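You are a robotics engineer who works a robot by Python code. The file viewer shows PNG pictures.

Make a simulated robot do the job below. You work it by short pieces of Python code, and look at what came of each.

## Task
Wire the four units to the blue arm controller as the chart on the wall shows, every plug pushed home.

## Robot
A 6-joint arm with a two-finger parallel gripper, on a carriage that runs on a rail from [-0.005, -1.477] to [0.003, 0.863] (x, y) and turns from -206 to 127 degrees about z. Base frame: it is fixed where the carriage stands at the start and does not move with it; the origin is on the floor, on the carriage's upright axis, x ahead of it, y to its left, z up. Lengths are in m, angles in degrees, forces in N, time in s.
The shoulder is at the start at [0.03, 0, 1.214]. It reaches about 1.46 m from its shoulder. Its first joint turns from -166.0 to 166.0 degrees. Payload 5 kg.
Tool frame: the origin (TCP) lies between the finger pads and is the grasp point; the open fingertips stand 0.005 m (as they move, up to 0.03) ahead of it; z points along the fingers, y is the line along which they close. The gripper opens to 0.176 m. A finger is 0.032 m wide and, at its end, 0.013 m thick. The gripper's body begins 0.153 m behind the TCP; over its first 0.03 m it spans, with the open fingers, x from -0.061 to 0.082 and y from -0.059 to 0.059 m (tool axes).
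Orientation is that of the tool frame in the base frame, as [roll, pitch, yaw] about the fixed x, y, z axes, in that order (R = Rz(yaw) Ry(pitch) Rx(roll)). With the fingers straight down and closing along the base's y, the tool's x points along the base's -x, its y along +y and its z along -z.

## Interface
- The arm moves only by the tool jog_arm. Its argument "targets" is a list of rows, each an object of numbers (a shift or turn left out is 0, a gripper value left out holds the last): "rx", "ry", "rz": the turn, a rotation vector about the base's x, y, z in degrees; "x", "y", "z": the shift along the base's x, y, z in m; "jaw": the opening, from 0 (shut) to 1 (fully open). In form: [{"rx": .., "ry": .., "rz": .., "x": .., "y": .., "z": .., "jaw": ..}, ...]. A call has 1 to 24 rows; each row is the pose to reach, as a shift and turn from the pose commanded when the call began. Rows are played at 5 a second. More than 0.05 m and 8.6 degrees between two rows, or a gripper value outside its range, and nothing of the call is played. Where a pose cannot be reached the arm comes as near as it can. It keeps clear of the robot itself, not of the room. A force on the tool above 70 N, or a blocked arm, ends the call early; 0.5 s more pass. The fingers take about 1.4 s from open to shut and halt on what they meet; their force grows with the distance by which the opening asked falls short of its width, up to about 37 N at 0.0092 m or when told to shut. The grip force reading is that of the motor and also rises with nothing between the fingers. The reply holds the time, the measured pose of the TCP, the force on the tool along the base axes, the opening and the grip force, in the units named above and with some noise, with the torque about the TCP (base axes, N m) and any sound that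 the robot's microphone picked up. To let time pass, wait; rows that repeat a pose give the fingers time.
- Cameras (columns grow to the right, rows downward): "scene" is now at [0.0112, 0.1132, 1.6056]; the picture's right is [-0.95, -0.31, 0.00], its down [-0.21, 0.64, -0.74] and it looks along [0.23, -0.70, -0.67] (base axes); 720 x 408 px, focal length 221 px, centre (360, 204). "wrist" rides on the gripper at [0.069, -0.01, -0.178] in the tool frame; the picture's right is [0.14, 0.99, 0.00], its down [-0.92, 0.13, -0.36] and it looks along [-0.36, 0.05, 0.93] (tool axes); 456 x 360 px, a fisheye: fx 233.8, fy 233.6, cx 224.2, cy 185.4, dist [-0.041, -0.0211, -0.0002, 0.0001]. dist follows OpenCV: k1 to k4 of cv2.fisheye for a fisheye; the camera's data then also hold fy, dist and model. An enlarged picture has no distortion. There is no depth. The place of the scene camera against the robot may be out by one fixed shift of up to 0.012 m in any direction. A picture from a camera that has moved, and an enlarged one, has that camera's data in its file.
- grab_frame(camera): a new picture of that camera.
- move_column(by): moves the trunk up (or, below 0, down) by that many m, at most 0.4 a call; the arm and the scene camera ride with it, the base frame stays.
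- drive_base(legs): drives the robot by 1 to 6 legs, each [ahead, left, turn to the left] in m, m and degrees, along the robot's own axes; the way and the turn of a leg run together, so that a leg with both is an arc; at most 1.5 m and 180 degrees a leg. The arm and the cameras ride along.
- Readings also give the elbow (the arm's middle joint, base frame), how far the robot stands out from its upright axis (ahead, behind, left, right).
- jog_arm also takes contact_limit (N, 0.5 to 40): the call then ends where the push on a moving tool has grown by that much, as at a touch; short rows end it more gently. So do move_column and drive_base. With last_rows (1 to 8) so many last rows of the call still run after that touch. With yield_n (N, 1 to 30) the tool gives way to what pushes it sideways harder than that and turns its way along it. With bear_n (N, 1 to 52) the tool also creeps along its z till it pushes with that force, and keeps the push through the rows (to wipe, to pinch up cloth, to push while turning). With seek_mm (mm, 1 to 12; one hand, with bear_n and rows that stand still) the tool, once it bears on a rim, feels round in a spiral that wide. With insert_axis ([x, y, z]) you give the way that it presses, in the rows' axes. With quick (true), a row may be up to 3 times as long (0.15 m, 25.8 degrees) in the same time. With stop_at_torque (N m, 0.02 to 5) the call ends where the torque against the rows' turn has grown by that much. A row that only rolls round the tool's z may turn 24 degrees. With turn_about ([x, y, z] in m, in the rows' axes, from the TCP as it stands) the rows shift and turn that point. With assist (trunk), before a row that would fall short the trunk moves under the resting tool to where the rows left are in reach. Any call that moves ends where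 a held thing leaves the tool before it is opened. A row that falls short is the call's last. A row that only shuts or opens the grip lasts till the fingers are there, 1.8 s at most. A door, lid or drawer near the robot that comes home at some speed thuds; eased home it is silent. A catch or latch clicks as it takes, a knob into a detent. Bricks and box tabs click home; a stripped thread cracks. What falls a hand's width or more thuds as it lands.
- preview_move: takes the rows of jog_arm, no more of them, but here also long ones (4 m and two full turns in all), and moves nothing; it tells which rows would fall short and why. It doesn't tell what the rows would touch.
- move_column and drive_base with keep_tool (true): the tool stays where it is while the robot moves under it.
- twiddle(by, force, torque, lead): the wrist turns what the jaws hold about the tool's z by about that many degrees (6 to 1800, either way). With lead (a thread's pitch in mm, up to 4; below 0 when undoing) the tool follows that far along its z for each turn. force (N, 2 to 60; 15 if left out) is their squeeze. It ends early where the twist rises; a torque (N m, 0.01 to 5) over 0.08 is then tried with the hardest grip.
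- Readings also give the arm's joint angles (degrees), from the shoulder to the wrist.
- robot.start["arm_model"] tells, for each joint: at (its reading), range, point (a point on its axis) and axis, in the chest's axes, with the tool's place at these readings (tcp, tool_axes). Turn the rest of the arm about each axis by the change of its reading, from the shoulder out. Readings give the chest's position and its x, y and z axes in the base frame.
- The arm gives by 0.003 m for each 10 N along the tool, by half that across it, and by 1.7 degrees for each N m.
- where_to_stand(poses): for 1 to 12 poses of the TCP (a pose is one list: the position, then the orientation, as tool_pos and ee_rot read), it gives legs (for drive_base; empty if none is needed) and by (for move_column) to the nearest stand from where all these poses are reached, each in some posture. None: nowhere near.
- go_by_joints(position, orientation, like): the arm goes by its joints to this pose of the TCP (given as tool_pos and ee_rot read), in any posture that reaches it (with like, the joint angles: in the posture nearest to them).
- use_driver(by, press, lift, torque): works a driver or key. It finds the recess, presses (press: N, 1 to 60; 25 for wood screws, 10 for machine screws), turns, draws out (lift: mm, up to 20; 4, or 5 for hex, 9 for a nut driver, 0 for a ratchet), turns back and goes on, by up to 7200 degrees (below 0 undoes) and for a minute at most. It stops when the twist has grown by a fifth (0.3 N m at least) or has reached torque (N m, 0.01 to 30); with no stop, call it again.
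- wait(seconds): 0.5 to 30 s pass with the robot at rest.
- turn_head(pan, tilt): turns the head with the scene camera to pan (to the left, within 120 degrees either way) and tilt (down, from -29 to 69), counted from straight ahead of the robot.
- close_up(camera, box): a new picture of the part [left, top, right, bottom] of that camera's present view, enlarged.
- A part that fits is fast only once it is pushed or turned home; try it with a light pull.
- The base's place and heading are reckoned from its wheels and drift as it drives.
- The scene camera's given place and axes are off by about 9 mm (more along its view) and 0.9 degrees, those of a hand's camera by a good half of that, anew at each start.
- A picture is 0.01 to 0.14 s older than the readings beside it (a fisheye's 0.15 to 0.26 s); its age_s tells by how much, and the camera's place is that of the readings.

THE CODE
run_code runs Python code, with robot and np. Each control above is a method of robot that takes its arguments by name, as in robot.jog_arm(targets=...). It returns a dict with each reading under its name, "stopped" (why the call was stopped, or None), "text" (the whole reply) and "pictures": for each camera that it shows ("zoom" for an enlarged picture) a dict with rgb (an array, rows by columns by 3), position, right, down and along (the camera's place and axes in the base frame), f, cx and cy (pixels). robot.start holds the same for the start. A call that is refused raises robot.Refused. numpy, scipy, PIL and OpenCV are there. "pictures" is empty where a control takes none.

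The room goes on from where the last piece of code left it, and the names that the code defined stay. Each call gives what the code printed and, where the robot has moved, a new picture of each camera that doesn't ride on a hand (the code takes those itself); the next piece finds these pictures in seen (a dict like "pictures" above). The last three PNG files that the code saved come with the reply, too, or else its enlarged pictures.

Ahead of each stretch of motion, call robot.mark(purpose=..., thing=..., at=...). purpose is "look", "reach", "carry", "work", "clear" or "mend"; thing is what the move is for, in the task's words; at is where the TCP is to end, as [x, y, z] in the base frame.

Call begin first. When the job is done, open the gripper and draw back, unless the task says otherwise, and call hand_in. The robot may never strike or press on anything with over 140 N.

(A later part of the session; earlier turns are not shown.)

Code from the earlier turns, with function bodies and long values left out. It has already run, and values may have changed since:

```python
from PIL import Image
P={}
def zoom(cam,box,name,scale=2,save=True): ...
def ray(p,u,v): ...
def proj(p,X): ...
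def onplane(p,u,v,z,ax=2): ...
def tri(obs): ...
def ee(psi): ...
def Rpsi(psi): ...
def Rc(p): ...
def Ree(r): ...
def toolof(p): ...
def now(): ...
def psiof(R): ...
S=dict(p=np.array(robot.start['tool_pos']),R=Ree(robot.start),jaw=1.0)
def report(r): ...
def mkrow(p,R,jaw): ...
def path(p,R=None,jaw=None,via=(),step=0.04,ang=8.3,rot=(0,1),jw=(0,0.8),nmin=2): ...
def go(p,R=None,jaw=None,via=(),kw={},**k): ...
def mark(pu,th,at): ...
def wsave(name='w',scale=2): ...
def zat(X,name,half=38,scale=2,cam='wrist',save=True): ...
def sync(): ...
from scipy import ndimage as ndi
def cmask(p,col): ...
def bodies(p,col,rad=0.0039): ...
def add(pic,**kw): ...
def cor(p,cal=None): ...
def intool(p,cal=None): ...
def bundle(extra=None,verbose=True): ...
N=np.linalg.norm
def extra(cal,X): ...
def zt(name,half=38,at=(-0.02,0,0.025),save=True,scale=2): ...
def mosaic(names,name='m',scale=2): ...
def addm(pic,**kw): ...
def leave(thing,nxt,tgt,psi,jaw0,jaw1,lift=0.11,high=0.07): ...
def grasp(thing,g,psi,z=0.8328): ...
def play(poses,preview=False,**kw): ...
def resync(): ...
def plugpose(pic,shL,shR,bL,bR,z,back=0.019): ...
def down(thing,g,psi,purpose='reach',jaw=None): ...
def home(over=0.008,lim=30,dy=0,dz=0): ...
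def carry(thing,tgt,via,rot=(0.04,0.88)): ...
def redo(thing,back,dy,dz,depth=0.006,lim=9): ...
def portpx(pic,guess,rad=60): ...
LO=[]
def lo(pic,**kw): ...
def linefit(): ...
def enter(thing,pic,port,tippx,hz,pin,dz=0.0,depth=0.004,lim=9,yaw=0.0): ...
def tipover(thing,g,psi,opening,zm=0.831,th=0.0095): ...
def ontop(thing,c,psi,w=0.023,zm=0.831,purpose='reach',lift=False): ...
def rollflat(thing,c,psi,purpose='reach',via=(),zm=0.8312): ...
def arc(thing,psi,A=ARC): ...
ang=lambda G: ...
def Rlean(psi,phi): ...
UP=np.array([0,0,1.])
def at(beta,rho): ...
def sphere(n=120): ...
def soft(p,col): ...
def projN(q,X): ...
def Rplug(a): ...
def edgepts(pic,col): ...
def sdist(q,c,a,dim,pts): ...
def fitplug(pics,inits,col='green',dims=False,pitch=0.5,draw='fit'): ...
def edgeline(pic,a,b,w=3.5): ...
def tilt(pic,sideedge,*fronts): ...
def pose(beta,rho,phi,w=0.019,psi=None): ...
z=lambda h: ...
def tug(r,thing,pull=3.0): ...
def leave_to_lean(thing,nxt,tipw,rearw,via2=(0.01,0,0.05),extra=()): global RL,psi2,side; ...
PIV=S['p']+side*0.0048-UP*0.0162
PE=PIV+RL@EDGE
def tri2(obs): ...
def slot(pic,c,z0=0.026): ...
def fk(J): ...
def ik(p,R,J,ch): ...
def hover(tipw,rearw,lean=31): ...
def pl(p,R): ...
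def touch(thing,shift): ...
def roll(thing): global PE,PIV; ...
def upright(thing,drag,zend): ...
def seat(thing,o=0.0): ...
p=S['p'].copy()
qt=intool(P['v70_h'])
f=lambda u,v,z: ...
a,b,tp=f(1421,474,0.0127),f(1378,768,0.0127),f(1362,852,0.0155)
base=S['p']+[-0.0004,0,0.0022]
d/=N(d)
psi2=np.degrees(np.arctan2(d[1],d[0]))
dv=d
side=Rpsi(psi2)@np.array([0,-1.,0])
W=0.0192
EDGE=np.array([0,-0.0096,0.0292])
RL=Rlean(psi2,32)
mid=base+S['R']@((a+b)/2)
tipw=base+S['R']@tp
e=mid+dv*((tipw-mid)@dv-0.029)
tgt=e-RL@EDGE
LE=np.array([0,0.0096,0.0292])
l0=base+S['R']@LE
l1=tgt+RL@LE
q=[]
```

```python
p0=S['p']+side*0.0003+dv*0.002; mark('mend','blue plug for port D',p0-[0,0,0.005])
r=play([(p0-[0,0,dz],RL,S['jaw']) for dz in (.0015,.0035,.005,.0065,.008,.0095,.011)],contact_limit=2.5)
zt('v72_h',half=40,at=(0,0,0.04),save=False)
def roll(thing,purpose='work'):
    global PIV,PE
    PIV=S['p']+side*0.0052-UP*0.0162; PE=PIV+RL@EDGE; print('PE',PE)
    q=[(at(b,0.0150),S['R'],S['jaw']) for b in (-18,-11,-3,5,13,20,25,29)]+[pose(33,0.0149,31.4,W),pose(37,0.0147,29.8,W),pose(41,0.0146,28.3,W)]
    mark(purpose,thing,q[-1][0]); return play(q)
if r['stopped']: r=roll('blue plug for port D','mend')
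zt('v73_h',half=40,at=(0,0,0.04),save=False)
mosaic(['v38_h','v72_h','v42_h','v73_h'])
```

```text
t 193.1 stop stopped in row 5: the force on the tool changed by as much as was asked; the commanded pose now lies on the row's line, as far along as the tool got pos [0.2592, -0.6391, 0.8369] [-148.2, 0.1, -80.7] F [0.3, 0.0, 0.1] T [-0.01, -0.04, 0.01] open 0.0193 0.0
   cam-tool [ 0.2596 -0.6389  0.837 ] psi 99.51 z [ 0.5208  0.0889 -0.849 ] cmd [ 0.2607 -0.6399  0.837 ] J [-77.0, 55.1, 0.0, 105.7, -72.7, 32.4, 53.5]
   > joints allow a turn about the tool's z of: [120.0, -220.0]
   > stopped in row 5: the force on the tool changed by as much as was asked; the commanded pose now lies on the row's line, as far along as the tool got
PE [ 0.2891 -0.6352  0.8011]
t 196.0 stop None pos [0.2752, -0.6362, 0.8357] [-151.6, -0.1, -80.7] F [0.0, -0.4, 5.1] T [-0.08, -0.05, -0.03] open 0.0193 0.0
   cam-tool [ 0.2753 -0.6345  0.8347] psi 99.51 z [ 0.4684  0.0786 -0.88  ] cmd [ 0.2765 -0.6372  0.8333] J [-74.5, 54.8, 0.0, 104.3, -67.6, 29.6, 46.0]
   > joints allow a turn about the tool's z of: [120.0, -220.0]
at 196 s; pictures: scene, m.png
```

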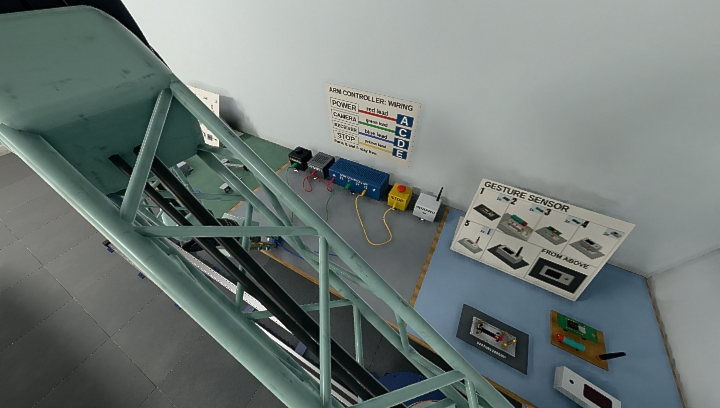

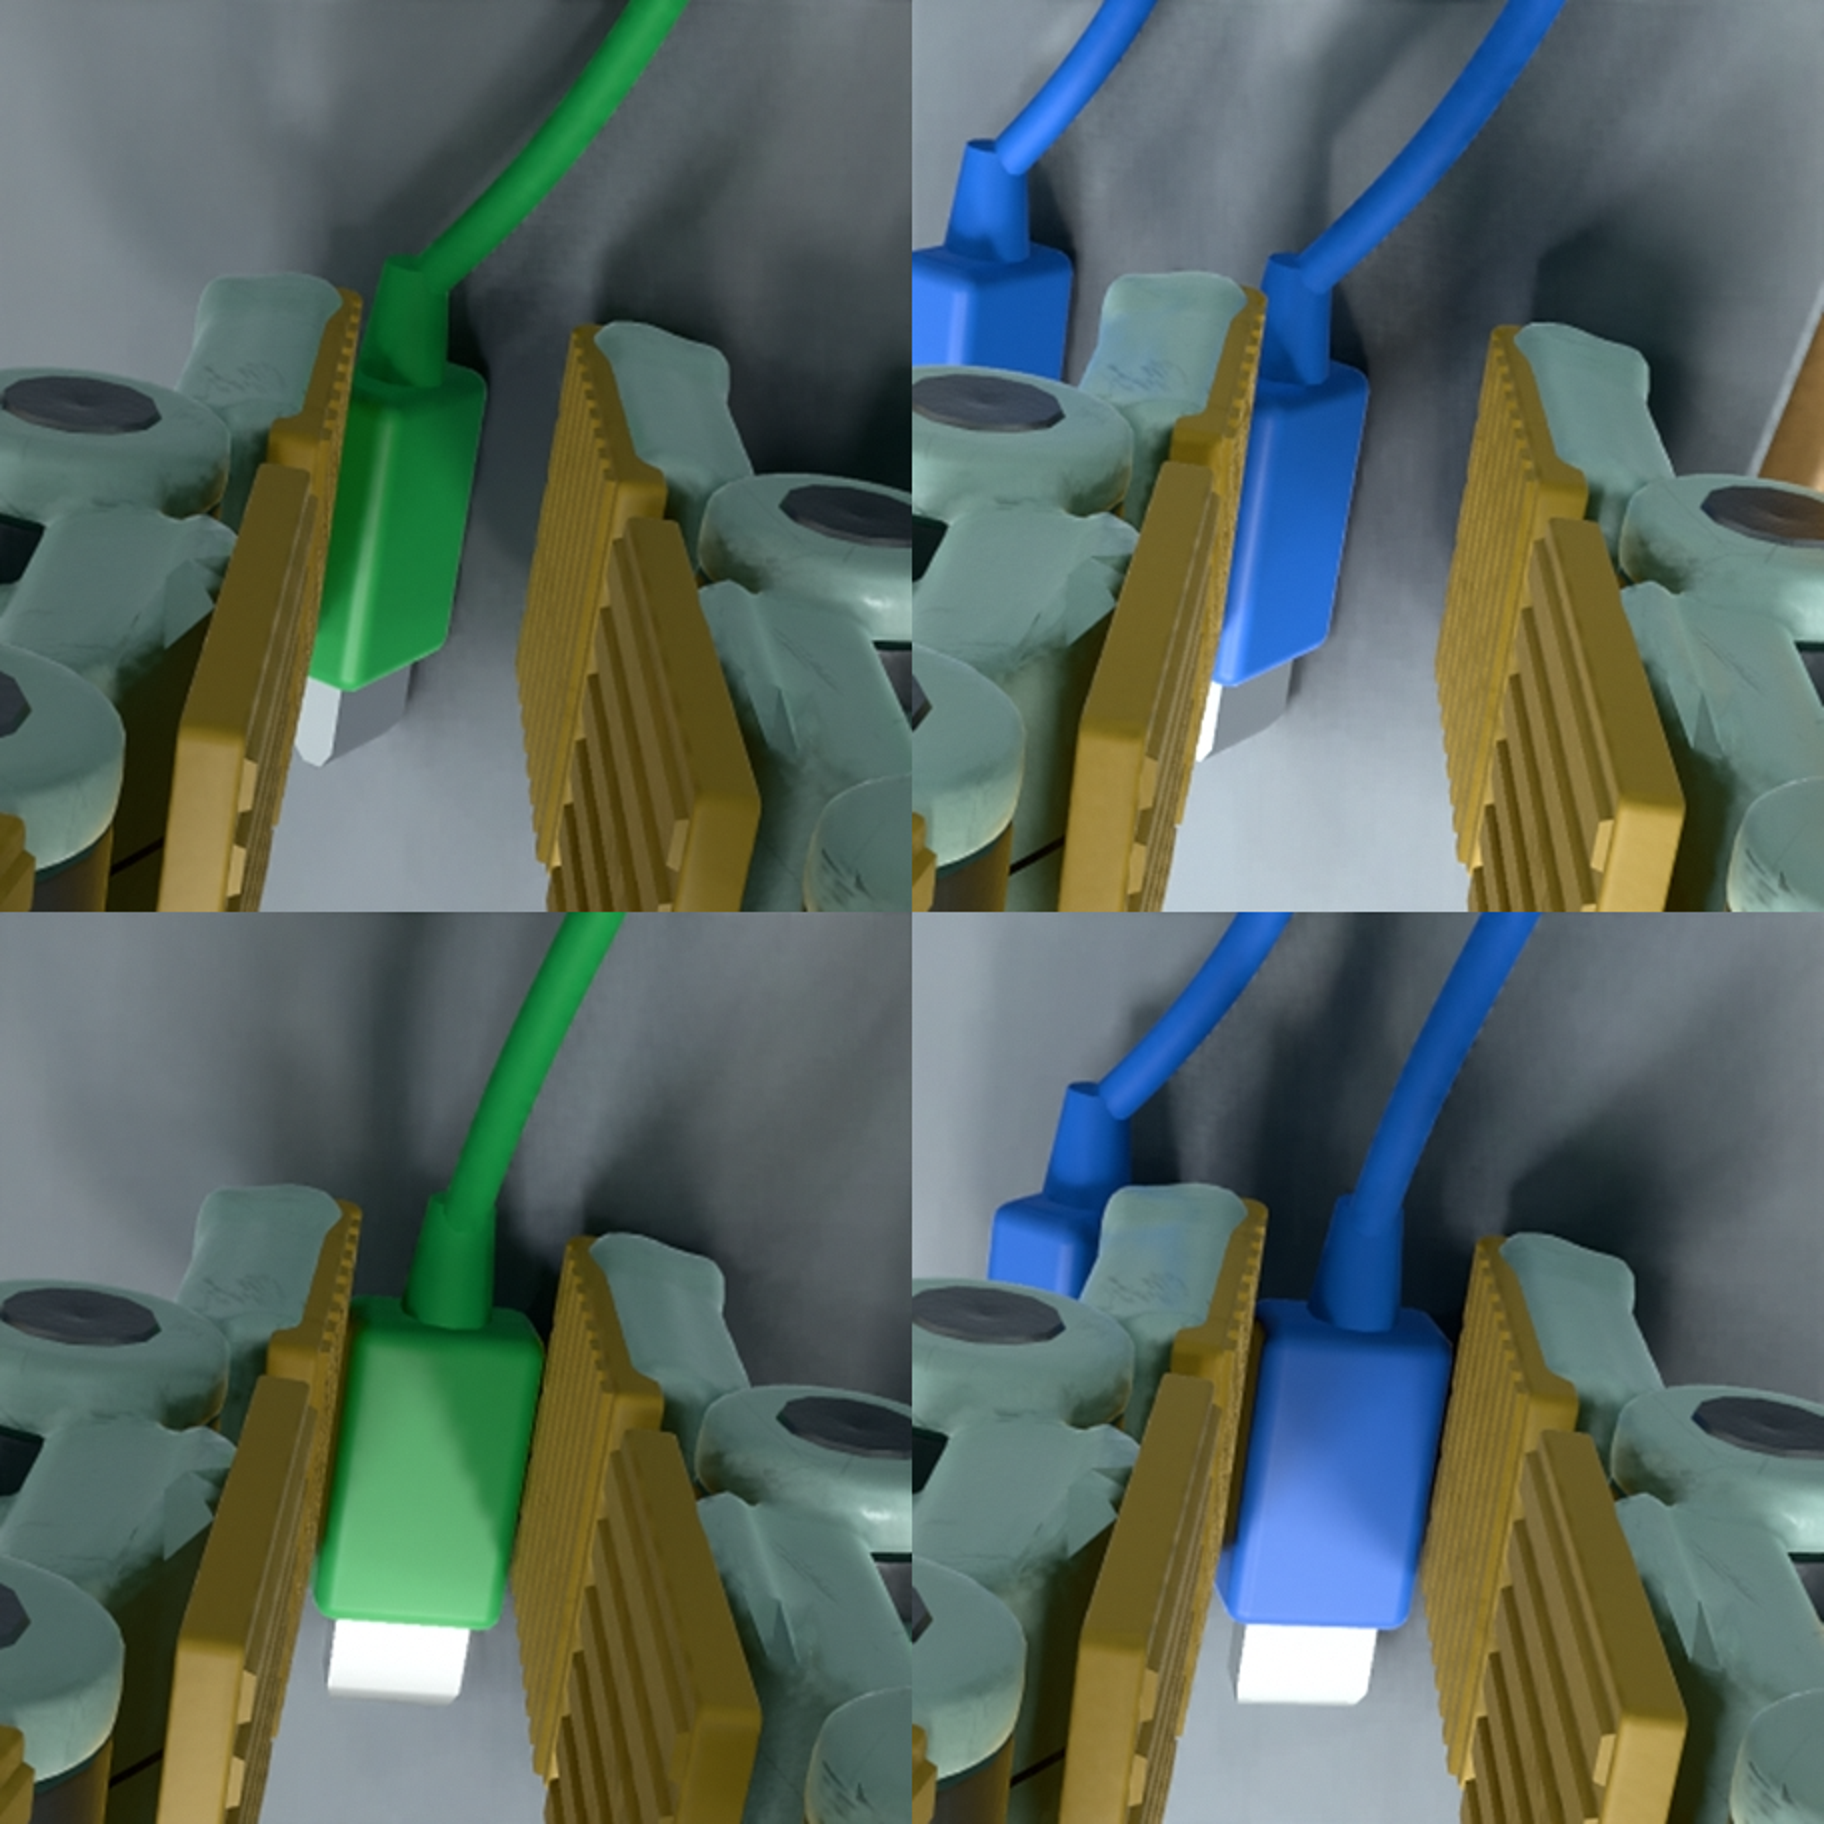

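```python
mark('mend','blue plug for port D',S['p'])
r=play([(S['p'],S['R'],0.0156/0.176)])
zt('v74_h',half=40,at=(0,0,0.04),save=False)
mosaic(['v67_h','v74_h'])
```

```text
t 196.5 stop None pos [0.2756, -0.6362, 0.8359] [-151.6, 0.0, -80.6] F [-0.9, 1.4, 3.4] T [0.1, -0.02, -0.01] open 0.018 7.7
   cam-tool [ 0.2747 -0.6368  0.834 ] psi 99.62 z [ 0.4702  0.0813 -0.8788] cmd [ 0.2765 -0.6372  0.8333] J [-74.5, 54.8, 0.0, 104.4, -68.0, 29.6, 46.5]
   > mean force: [0.08, 1.31, 4.57]
   > joints allow a turn about the tool's z of: [120.0, -220.0]
at 197 s; pictures: scene, m.png
```

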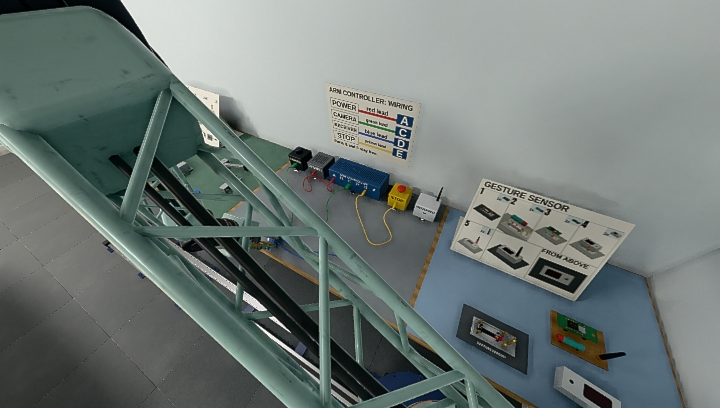

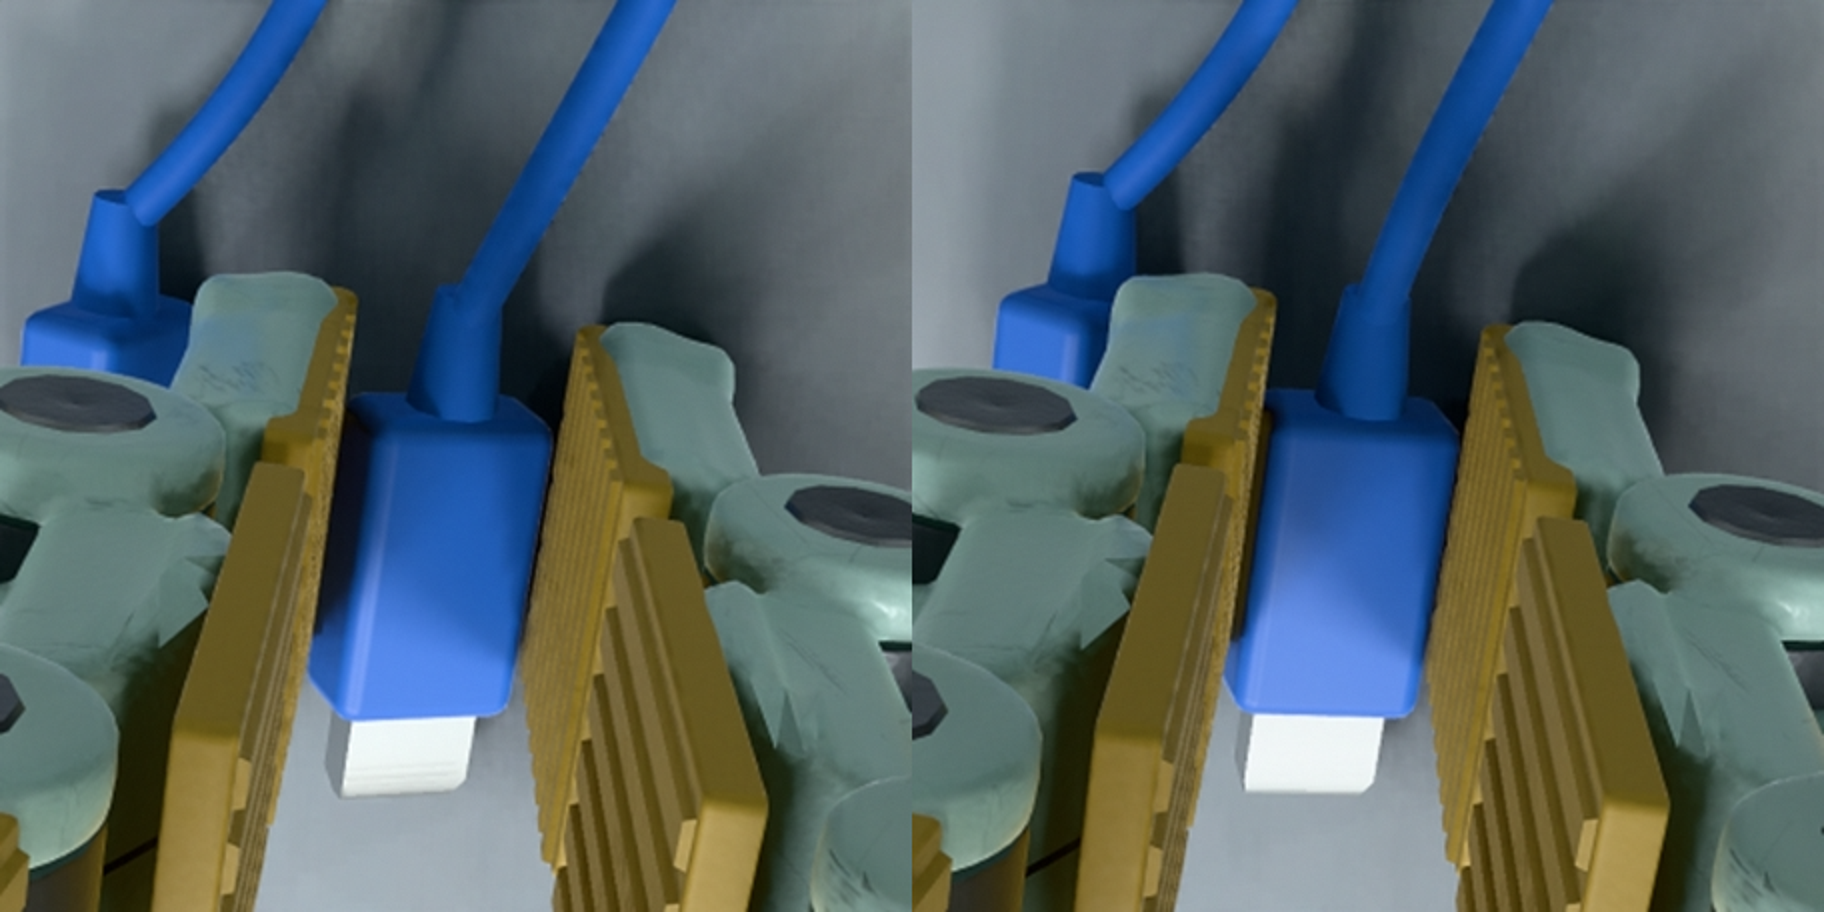

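```python
_mk=mkrow
def mkrow(p,R,jaw):
    d=_mk(p,R,jaw)
    if HOLD: d.pop('jaw')
    return d
BR=np.array([0,0.0065,0.0352])
b2n=onplane(intool(P['v74_h']),(1072-912)/2,345/2,0.03); o=intool(P['v74_h'])['position']
pt=S['p']+[0,0,0.0012]; O=pt+S['R']@o; D=S['R']@(b2n-o); b2n=O+D*(0.8175-O[2])/D[2]
fin=S['p']+S['R']@BR-Rpsi(psi2)@BR; gap=(b2n-fin)@side; print('b2 near face from final TCP',gap)
back=float(np.clip(0.0225-gap,0,0.003))
HOLD=True
r=upright('blue plug for port D',(0,0,0,-back/2,-back),0.8312)
HOLD=False
zt('v75_h',half=40,at=(0,0,0.04),save=False)
mosaic(['v55_h','v75_h'])
```

```text
b2 near face from final TCP 0.02138982847700063
t 197.9 stop None pos [0.2888, -0.6349, 0.8337] [-179.8, -0.3, -80.7] F [-3.7, -1.9, 8.5] T [0.02, -0.1, -0.02] open 0.0174 5.6
   cam-tool [ 0.2887 -0.6332  0.835 ] psi 99.53 z [ 0.0021  0.0014 -1.    ] cmd [ 0.2927 -0.6346  0.8312] J [-63.1, 54.8, 0.0, 95.1, -0.5, 30.2, -27.6]
   > joints allow a turn about the tool's z of: [200.0, -140.0]
at 198 s; pictures: scene, m.png
```

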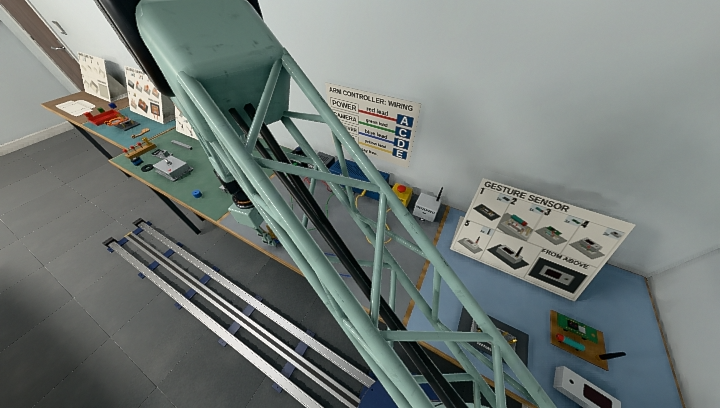

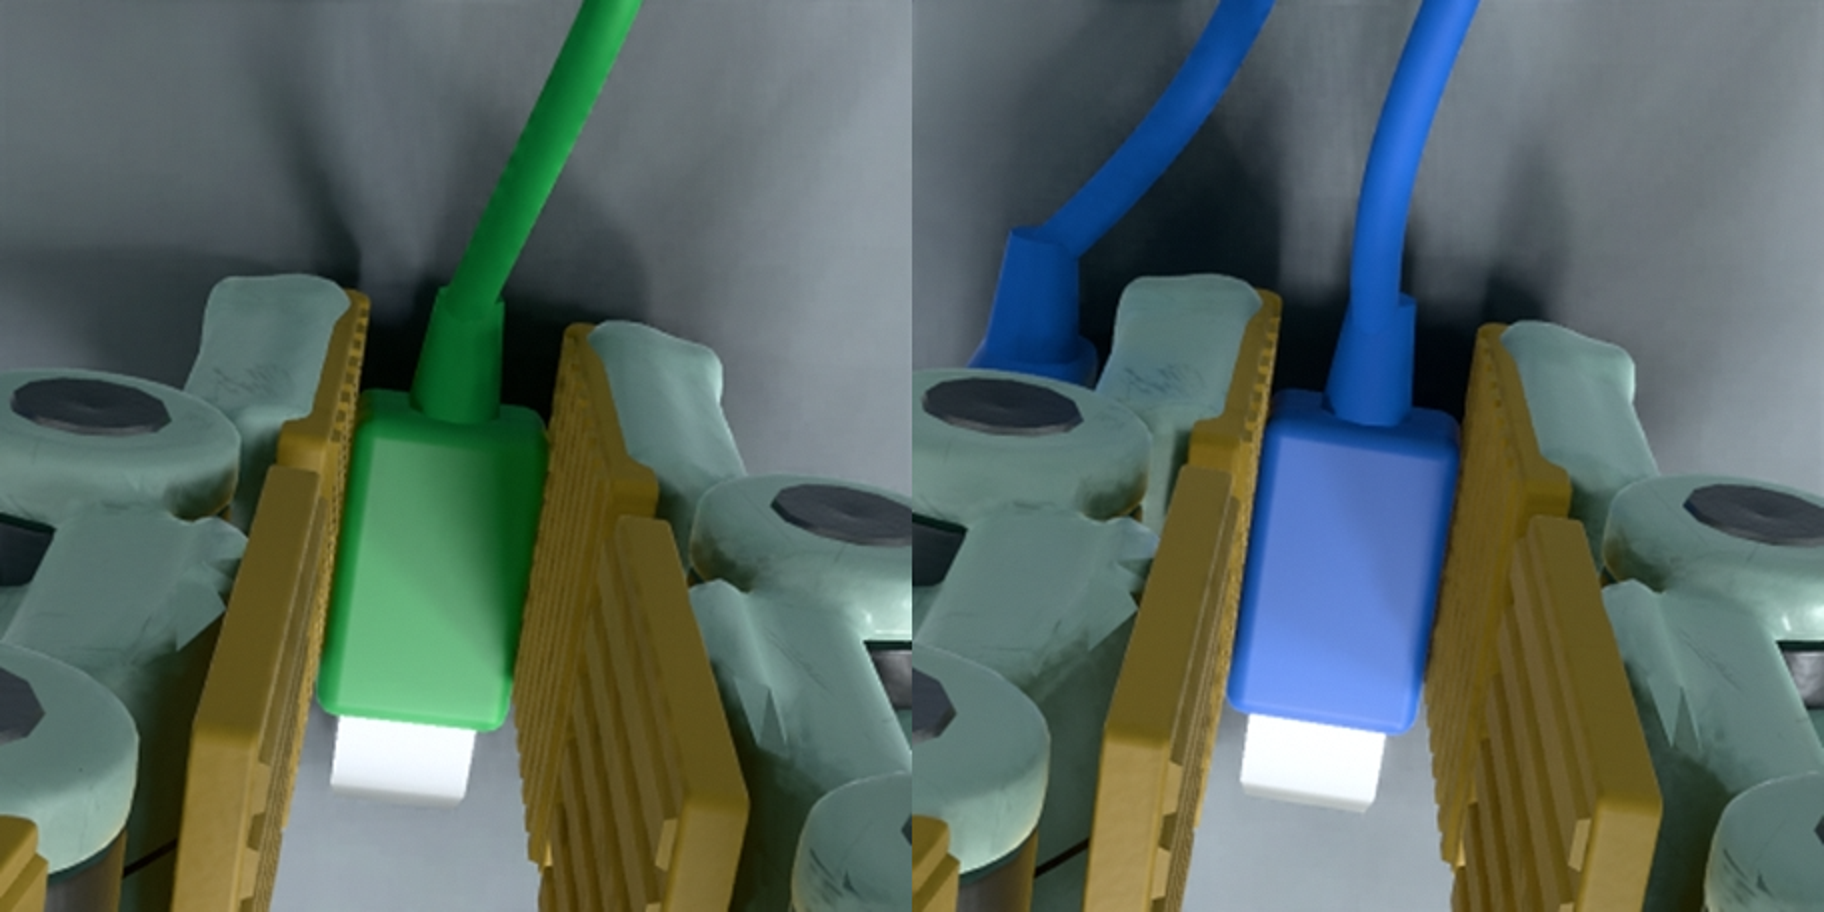

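```python
def mkrow(p,R,jaw):
    d=_mk(p,R,jaw)
    if HOLD and jaw==S['jaw']: d.pop('jaw')
    return d
def seat(thing,o=0.0,sh=0.0):
    global HOLD
    p=S['p']+side*sh; z=lambda h:np.array([p[0],p[1],h+o]); R=S['R']; j=S['jaw']
    mark('reach',thing,z(0.8295)); HOLD=True
    r=play([(z(h),R,j) for h in (0.8305,0.828,0.8262) if h+o<p[2]-0.001]+[(z(0.8285),R,0.05),(z(0.8295),R,0)]); HOLD=False; return r
r=seat('blue plug for port D',0.001,-0.0007)
zt('v76_h',half=40,at=(0,0,0.04),save=False)
mosaic(['v56_h','v76_h'])
```

```text
t 198.9 stop None pos [0.289, -0.6348, 0.8335] [-179.5, -0.1, -80.7] F [-1.0, -1.3, 9.3] T [-0.04, -0.24, -0.07] open 0.0174 31.5
   cam-tool [ 0.2906 -0.6351  0.8342] psi 99.35 z [ 0.0073  0.0004 -1.    ] cmd [ 0.292  -0.6347  0.8305] J [-63.2, 54.8, 0.0, 95.2, -1.0, 29.9, -26.9]
   > joints allow a turn about the tool's z of: [200.0, -140.0]
at 199 s; pictures: scene, m.png
```

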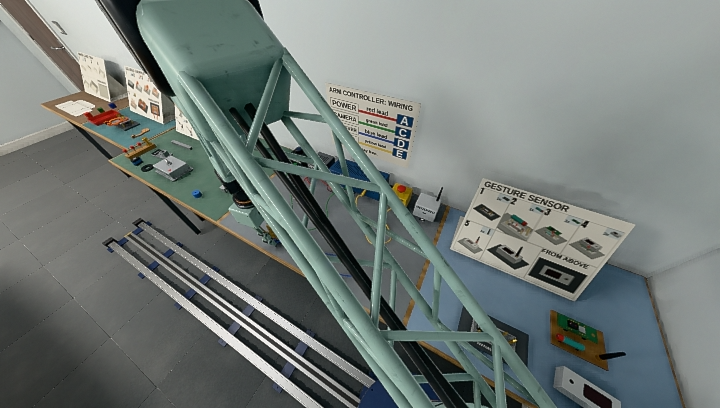

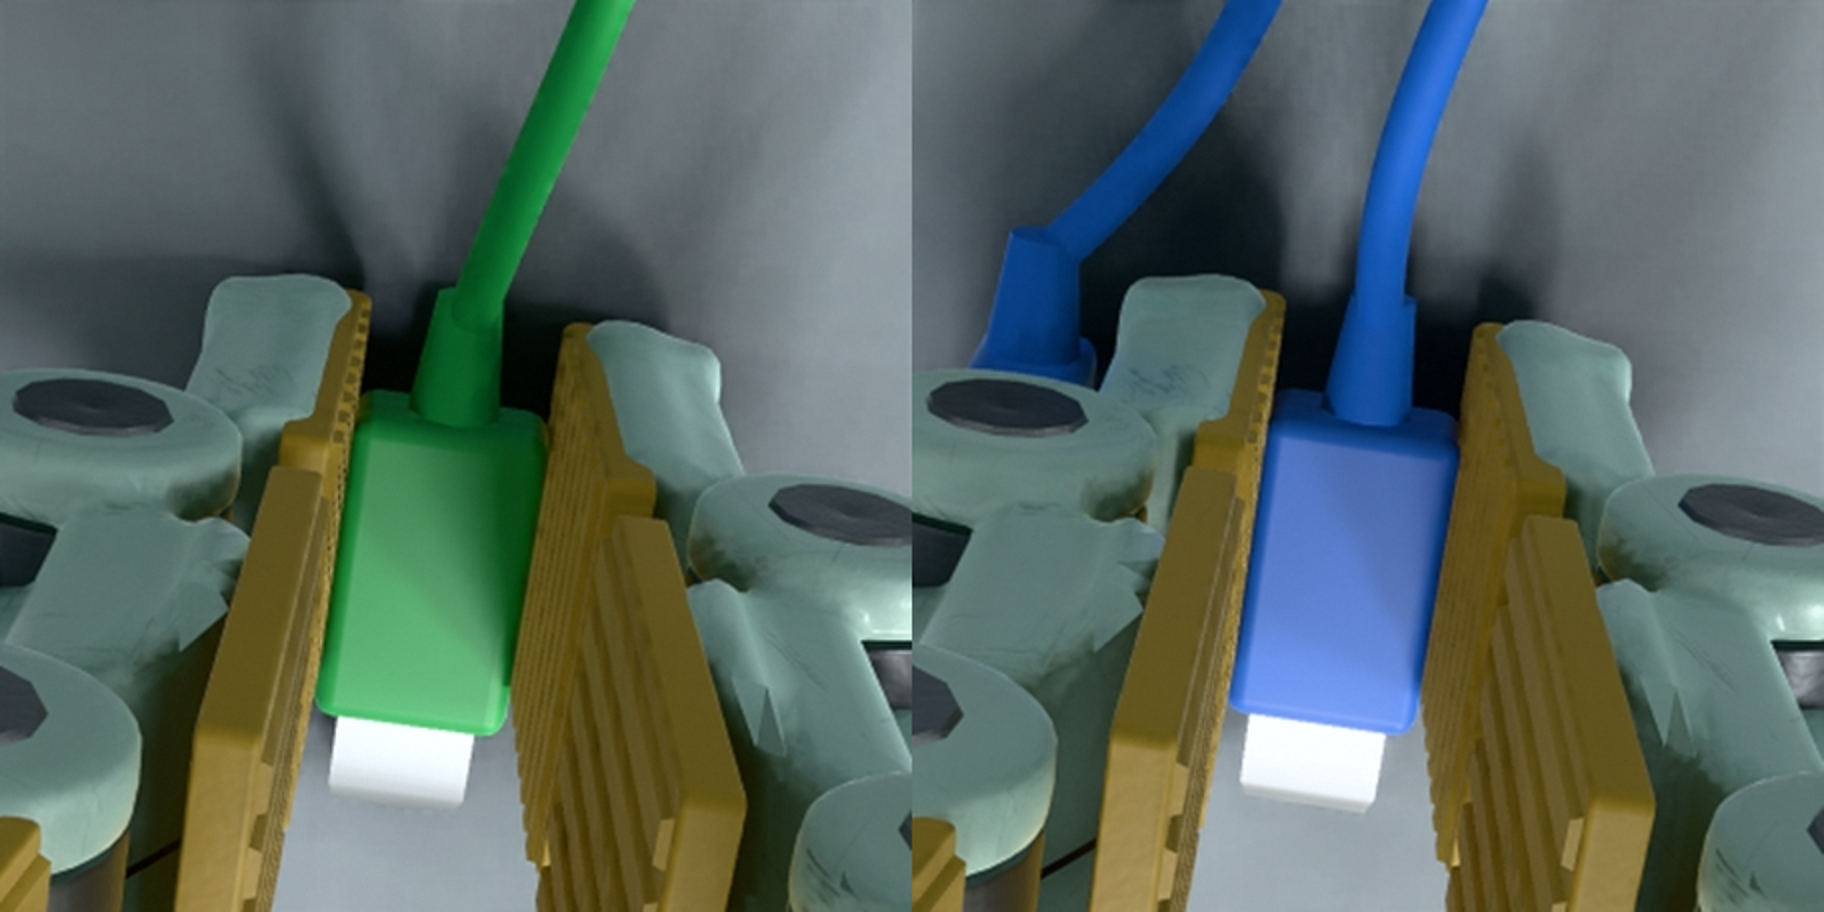

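```python
tgt=np.array([0.659,-0.7995,0.8683])
r=carry('blue plug for port D',tgt,[tgt+[-0.12,0.0,0.05]],rot=(0.08,0.85))
zt('v77_h',half=22,at=(-0.03,0,0.025),save=False)
zat(np.array([0.6965,-0.712,0.84]),'v77_B',half=25,save=False)
zat(np.array([0.6965,-0.888,0.84]),'v77_F',half=25,save=False)
mosaic(['v57_h','v77_h','v77_B','v77_F'])
zat(np.array([0.695,-1.133,0.84]),'v77_RC',half=25)
```

```text
t 203.2 stop None pos [0.6567, -0.7998, 0.8682] [-179.8, -0.4, -179.9] F [0.0, 0.8, 0.0] T [0.0, -0.01, -0.01] open 0.0174 32.0
   cam-tool [ 0.6586 -0.8002  0.8685] psi 0.29 z [-0.0015 -0.0037 -1.    ] cmd [ 0.659  -0.7995  0.8683] J [-36.1, 55.8, 0.0, 85.8, 0.2, 38.7, 44.2]
   > joints allow a turn about the tool's z of: [120.0, -210.0]
at 203 s; pictures: scene, m.png, v77_RC.png
```

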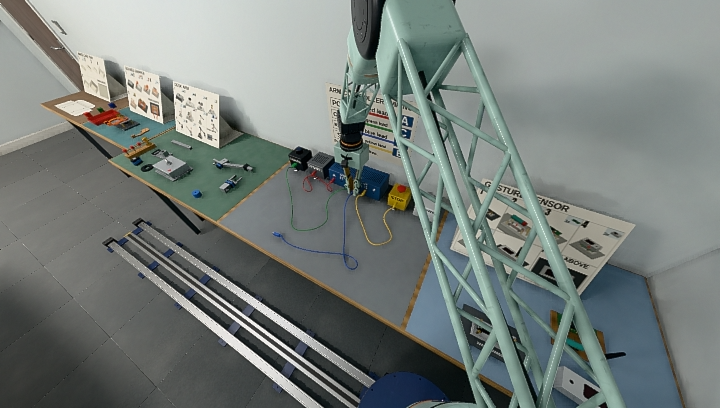

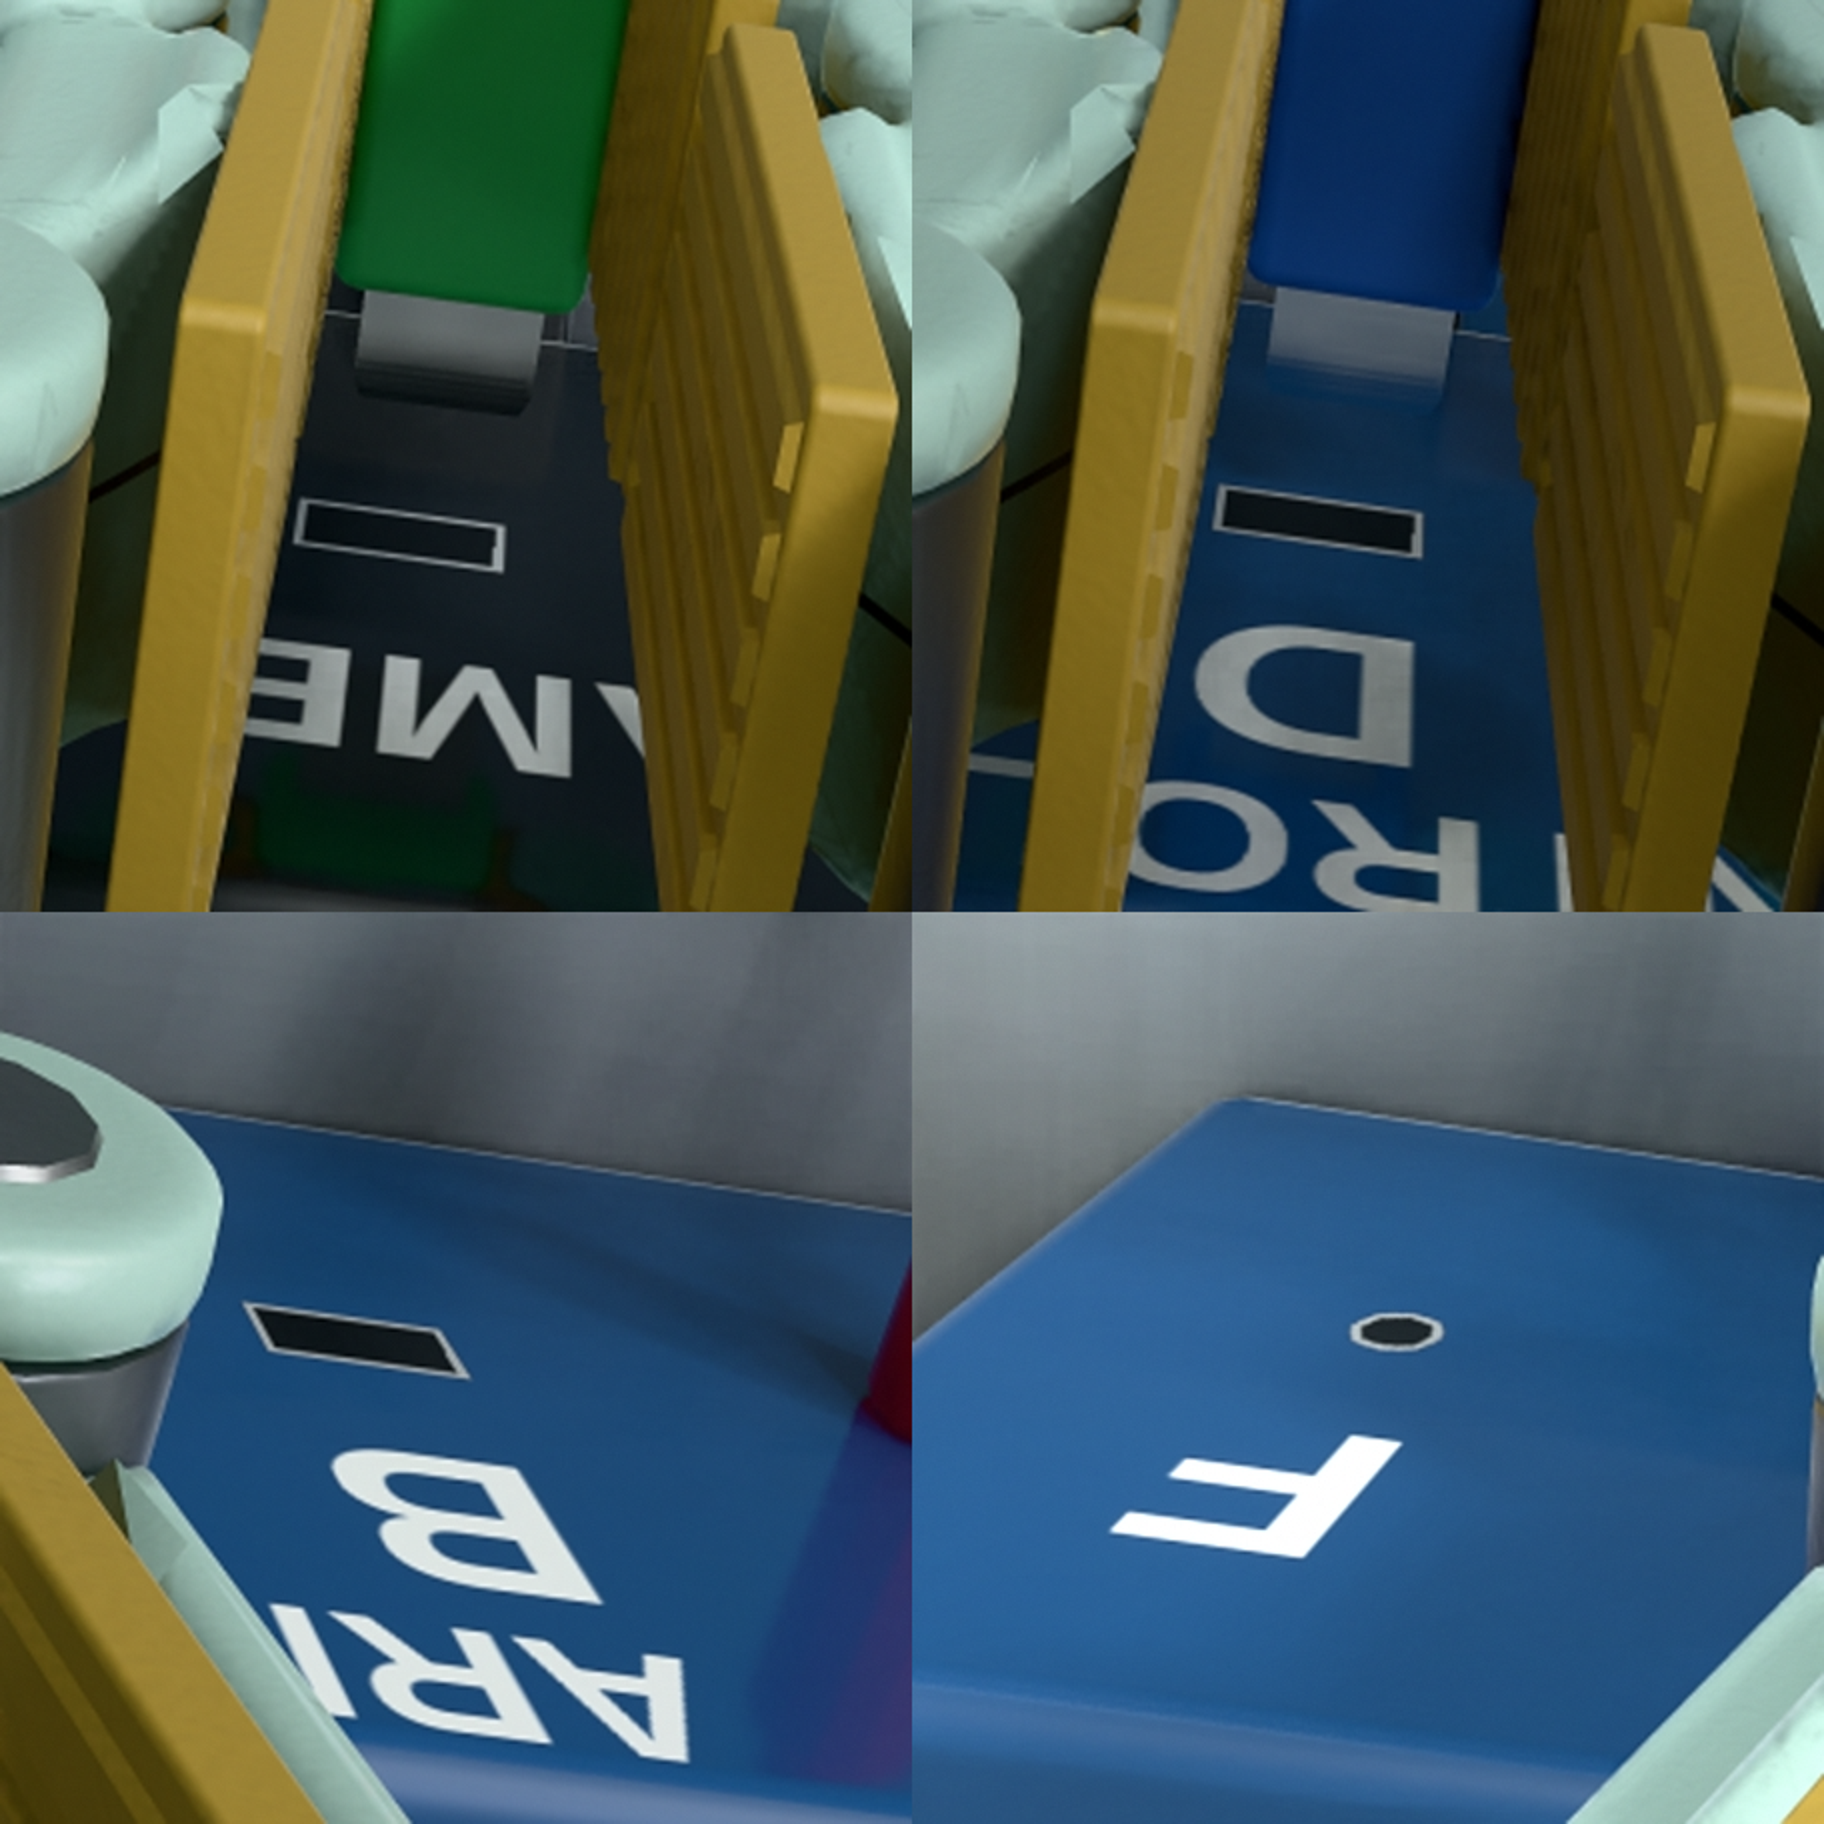

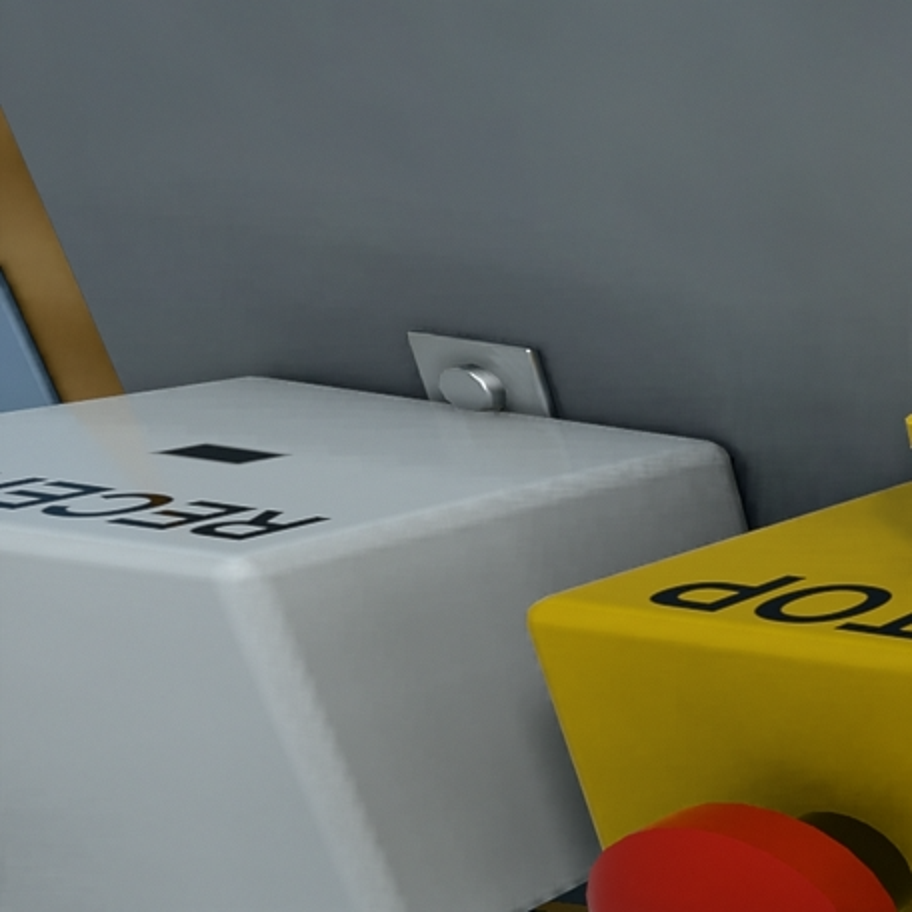

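```python
LO[:]=[o for o in LO if o[0]!='v57']
lo('v77_B',B=(357,1341)); lo('v77_F',F=(1397,1332)); lo('v77_h',D=(1318,521)); lo('v77_RC',RC=(222,454))
out=linefit()
print(slot('v77_h',(1318,521)))
def bladew(pic,x0,x1,z0=0.0236,ch=0):
    q=intool(P[pic]); im=P[pic]['rgb'].astype(float)[:,:,ch]; ys=np.linspace(-0.0075,0.0075,1501); prof=0
    for x in np.linspace(x0,x1,21):
        uv=np.array([proj(q,np.array([x,y,z0])) for y in ys[::50]]); u=np.interp(ys,ys[::50],uv[:,0]); v=np.interp(ys,ys[::50],uv[:,1])
        prof=prof+ndi.map_coordinates(im,[v-.5,u-.5],order=1)/21
    g=np.gradient(ndi.gaussian_filter1d(prof,8)); l=np.argmax(g*(ys<-0.005)*(ys>-0.007)); rr=np.argmin(g*(ys>0.005)*(ys<0.007))
    return round(ys[rr]-ys[l],5),round((ys[rr]+ys[l])/2,5)
for n in ('v45_h','v56_h','v55_h','v76_h','v69_h','v46_h','v57_h','v77_h'): print(n,bladew(n,-0.0212,-0.0232))
ims=[np.clip((P[n]['rgb'][60:200,240:340].astype(float)/255)**0.45*300,0,255).astype(np.uint8) for n in ('v46_h','v57_h','v77_h')]
ims2=[np.array(Image.fromarray(P[n]['rgb'][310:380,230:280]).resize((100,140),Image.BICUBIC)) for n in ('v45_h','v56_h','v76_h')]
Image.fromarray(np.vstack([np.hstack(ims),np.hstack(ims2)])).resize((1500,1400),Image.BICUBIC).save('c.png')
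```

```text
{'CAM': np.float64(0.2442), 'PW': np.float64(0.1147), 'RC': np.float64(-0.4644), 'ST': np.float64(-0.3347)} rms 0.290418984063123
v22 [-0.0301  0.3344  0.025  -0.0022  0.0003] sd z 0.00072
v26 [-0.0433  0.1767  0.0255 -0.0072 -0.0021] sd z 0.00026
v46 [-0.0361  0.0873  0.024  -0.0053 -0.0037] sd z 0.00024
v5 [-0.0559 -0.0015  0.0222 -0.0023 -0.0001] sd z 0.00036
v77 [-0.0393  0.1309  0.0271 -0.0073 -0.0054] sd z 0.00018
(array([-0.0388, -0.0013,  0.026 ]), np.float64(0.014474999999999998), np.float64(-0.0011872369201781194))
v45_h (np.float64(0.01216), np.float64(-0.00039))
v56_h (np.float64(0.01215), np.float64(-0.00045))
v55_h (np.float64(0.01206), np.float64(-0.00033))
v76_h (np.float64(0.01212), np.float64(-0.0005))
v69_h (np.float64(0.01208), np.float64(-0.00022))
v46_h (np.float64(0.0121), np.float64(-0.00026))
v57_h (np.float64(0.01209), np.float64(-0.00031))
v77_h (np.float64(0.01202), np.float64(-0.00038))
at 203 s; pictures: c.png
```

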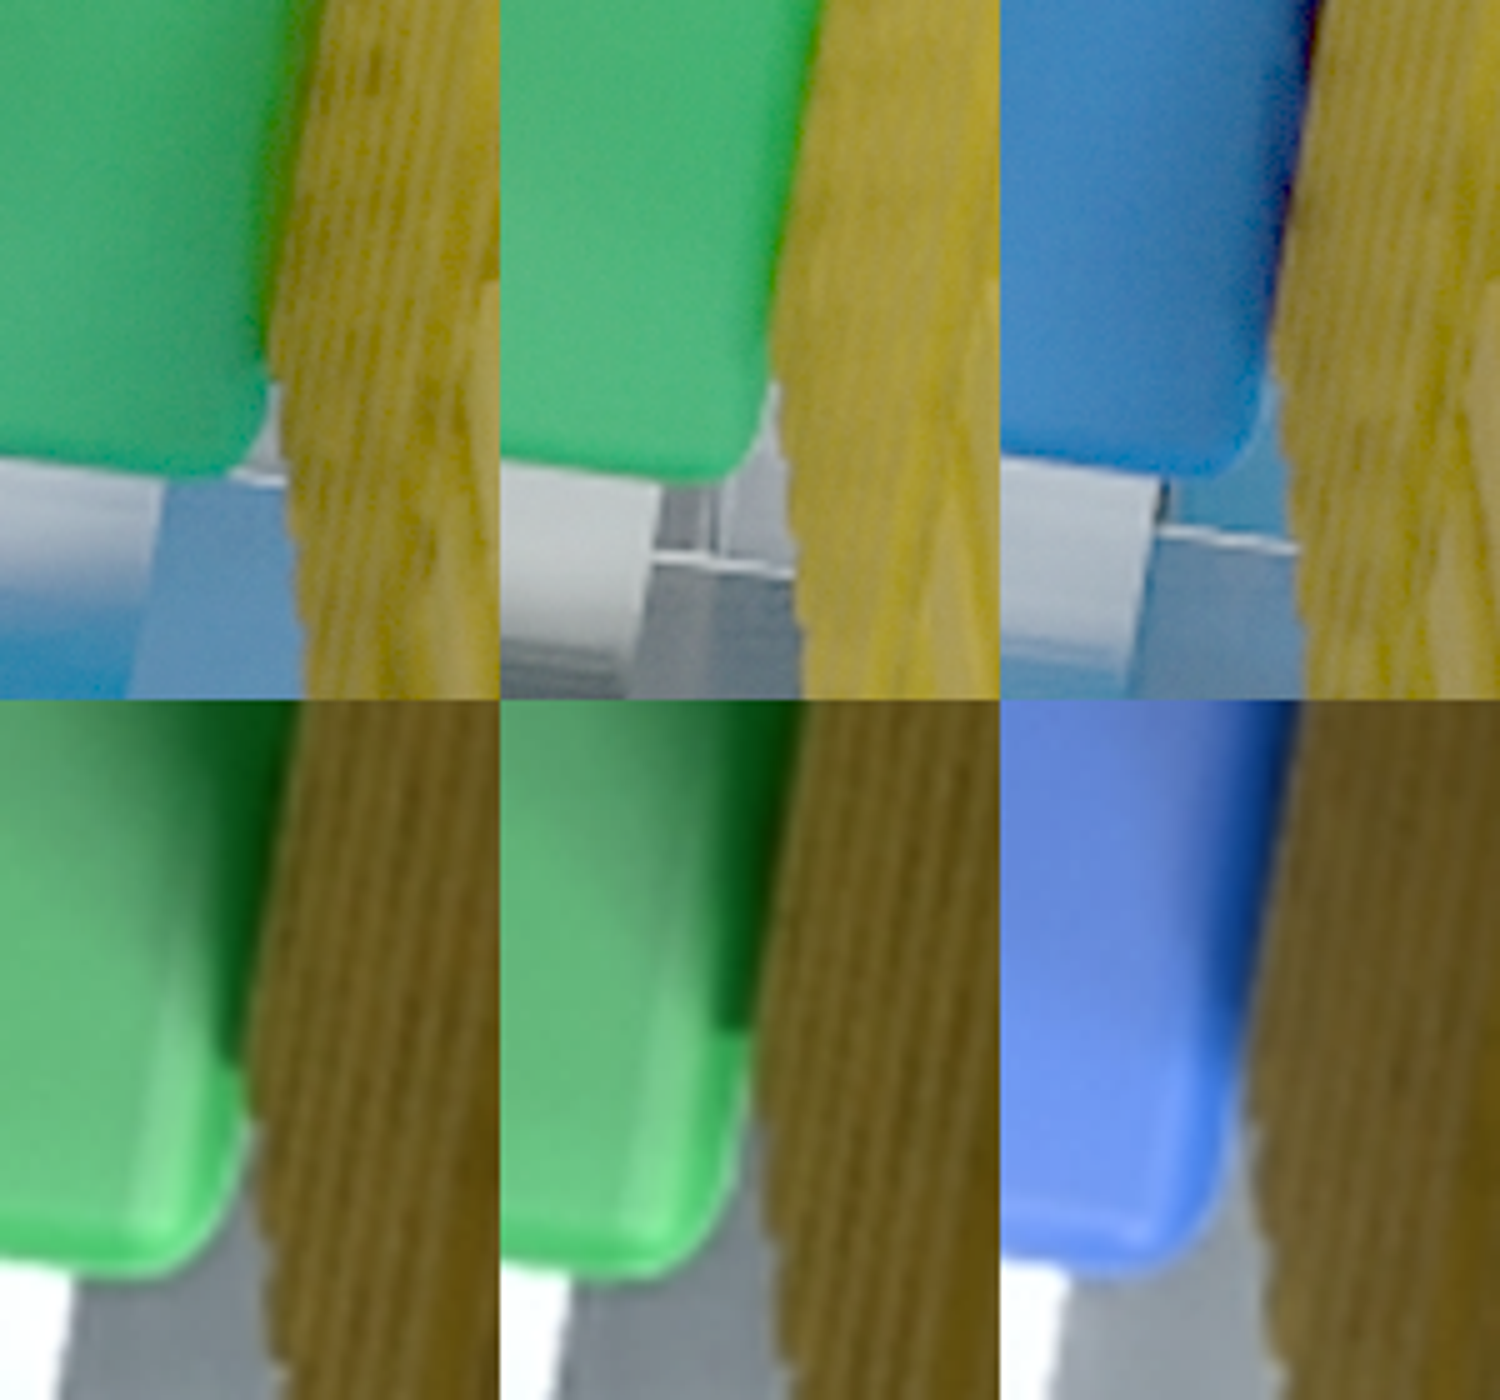

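```python
r=enter('blue plug into port D','v77_h',(1318,521),(439,394),0.0275,0.0095,dz=0.0004,depth=0.005,yaw=-0.3)
zt('v78_h',half=22,at=(-0.03,0,0.025),save=False)
mosaic(['v58_h','v78_h'])
```

```text
port [-0.0393 -0.0012  0.0271] tip [-0.0295 -0.0003  0.0275] gap 0.009822619302884014 dy -0.000800341023813303
t 205.1 stop stopped in row 6: the force on the tool changed by as much as was asked; the commanded pose now lies on the row's line, as far along as the tool got pos [0.6687, -0.801, 0.8685] [-179.8, -0.2, 179.6] F [0.0, 0.1, -2.4] T [0.01, 0.1, 0.02] open 0.0174 31.7
   cam-tool [ 0.6692 -0.7986  0.8675] psi -0.25 z [-0.0035 -0.0028 -1.    ] cmd [ 0.669  -0.8003  0.8687] J [-35.6, 56.3, 0.0, 84.6, 0.1, 39.5, 44.2]
   > joints allow a turn about the tool's z of: [120.0, -210.0]
   > stopped in row 6: the force on the tool changed by as much as was asked; the commanded pose now lies on the row's line, as far along as the tool got
at 205 s; pictures: scene, m.png
```

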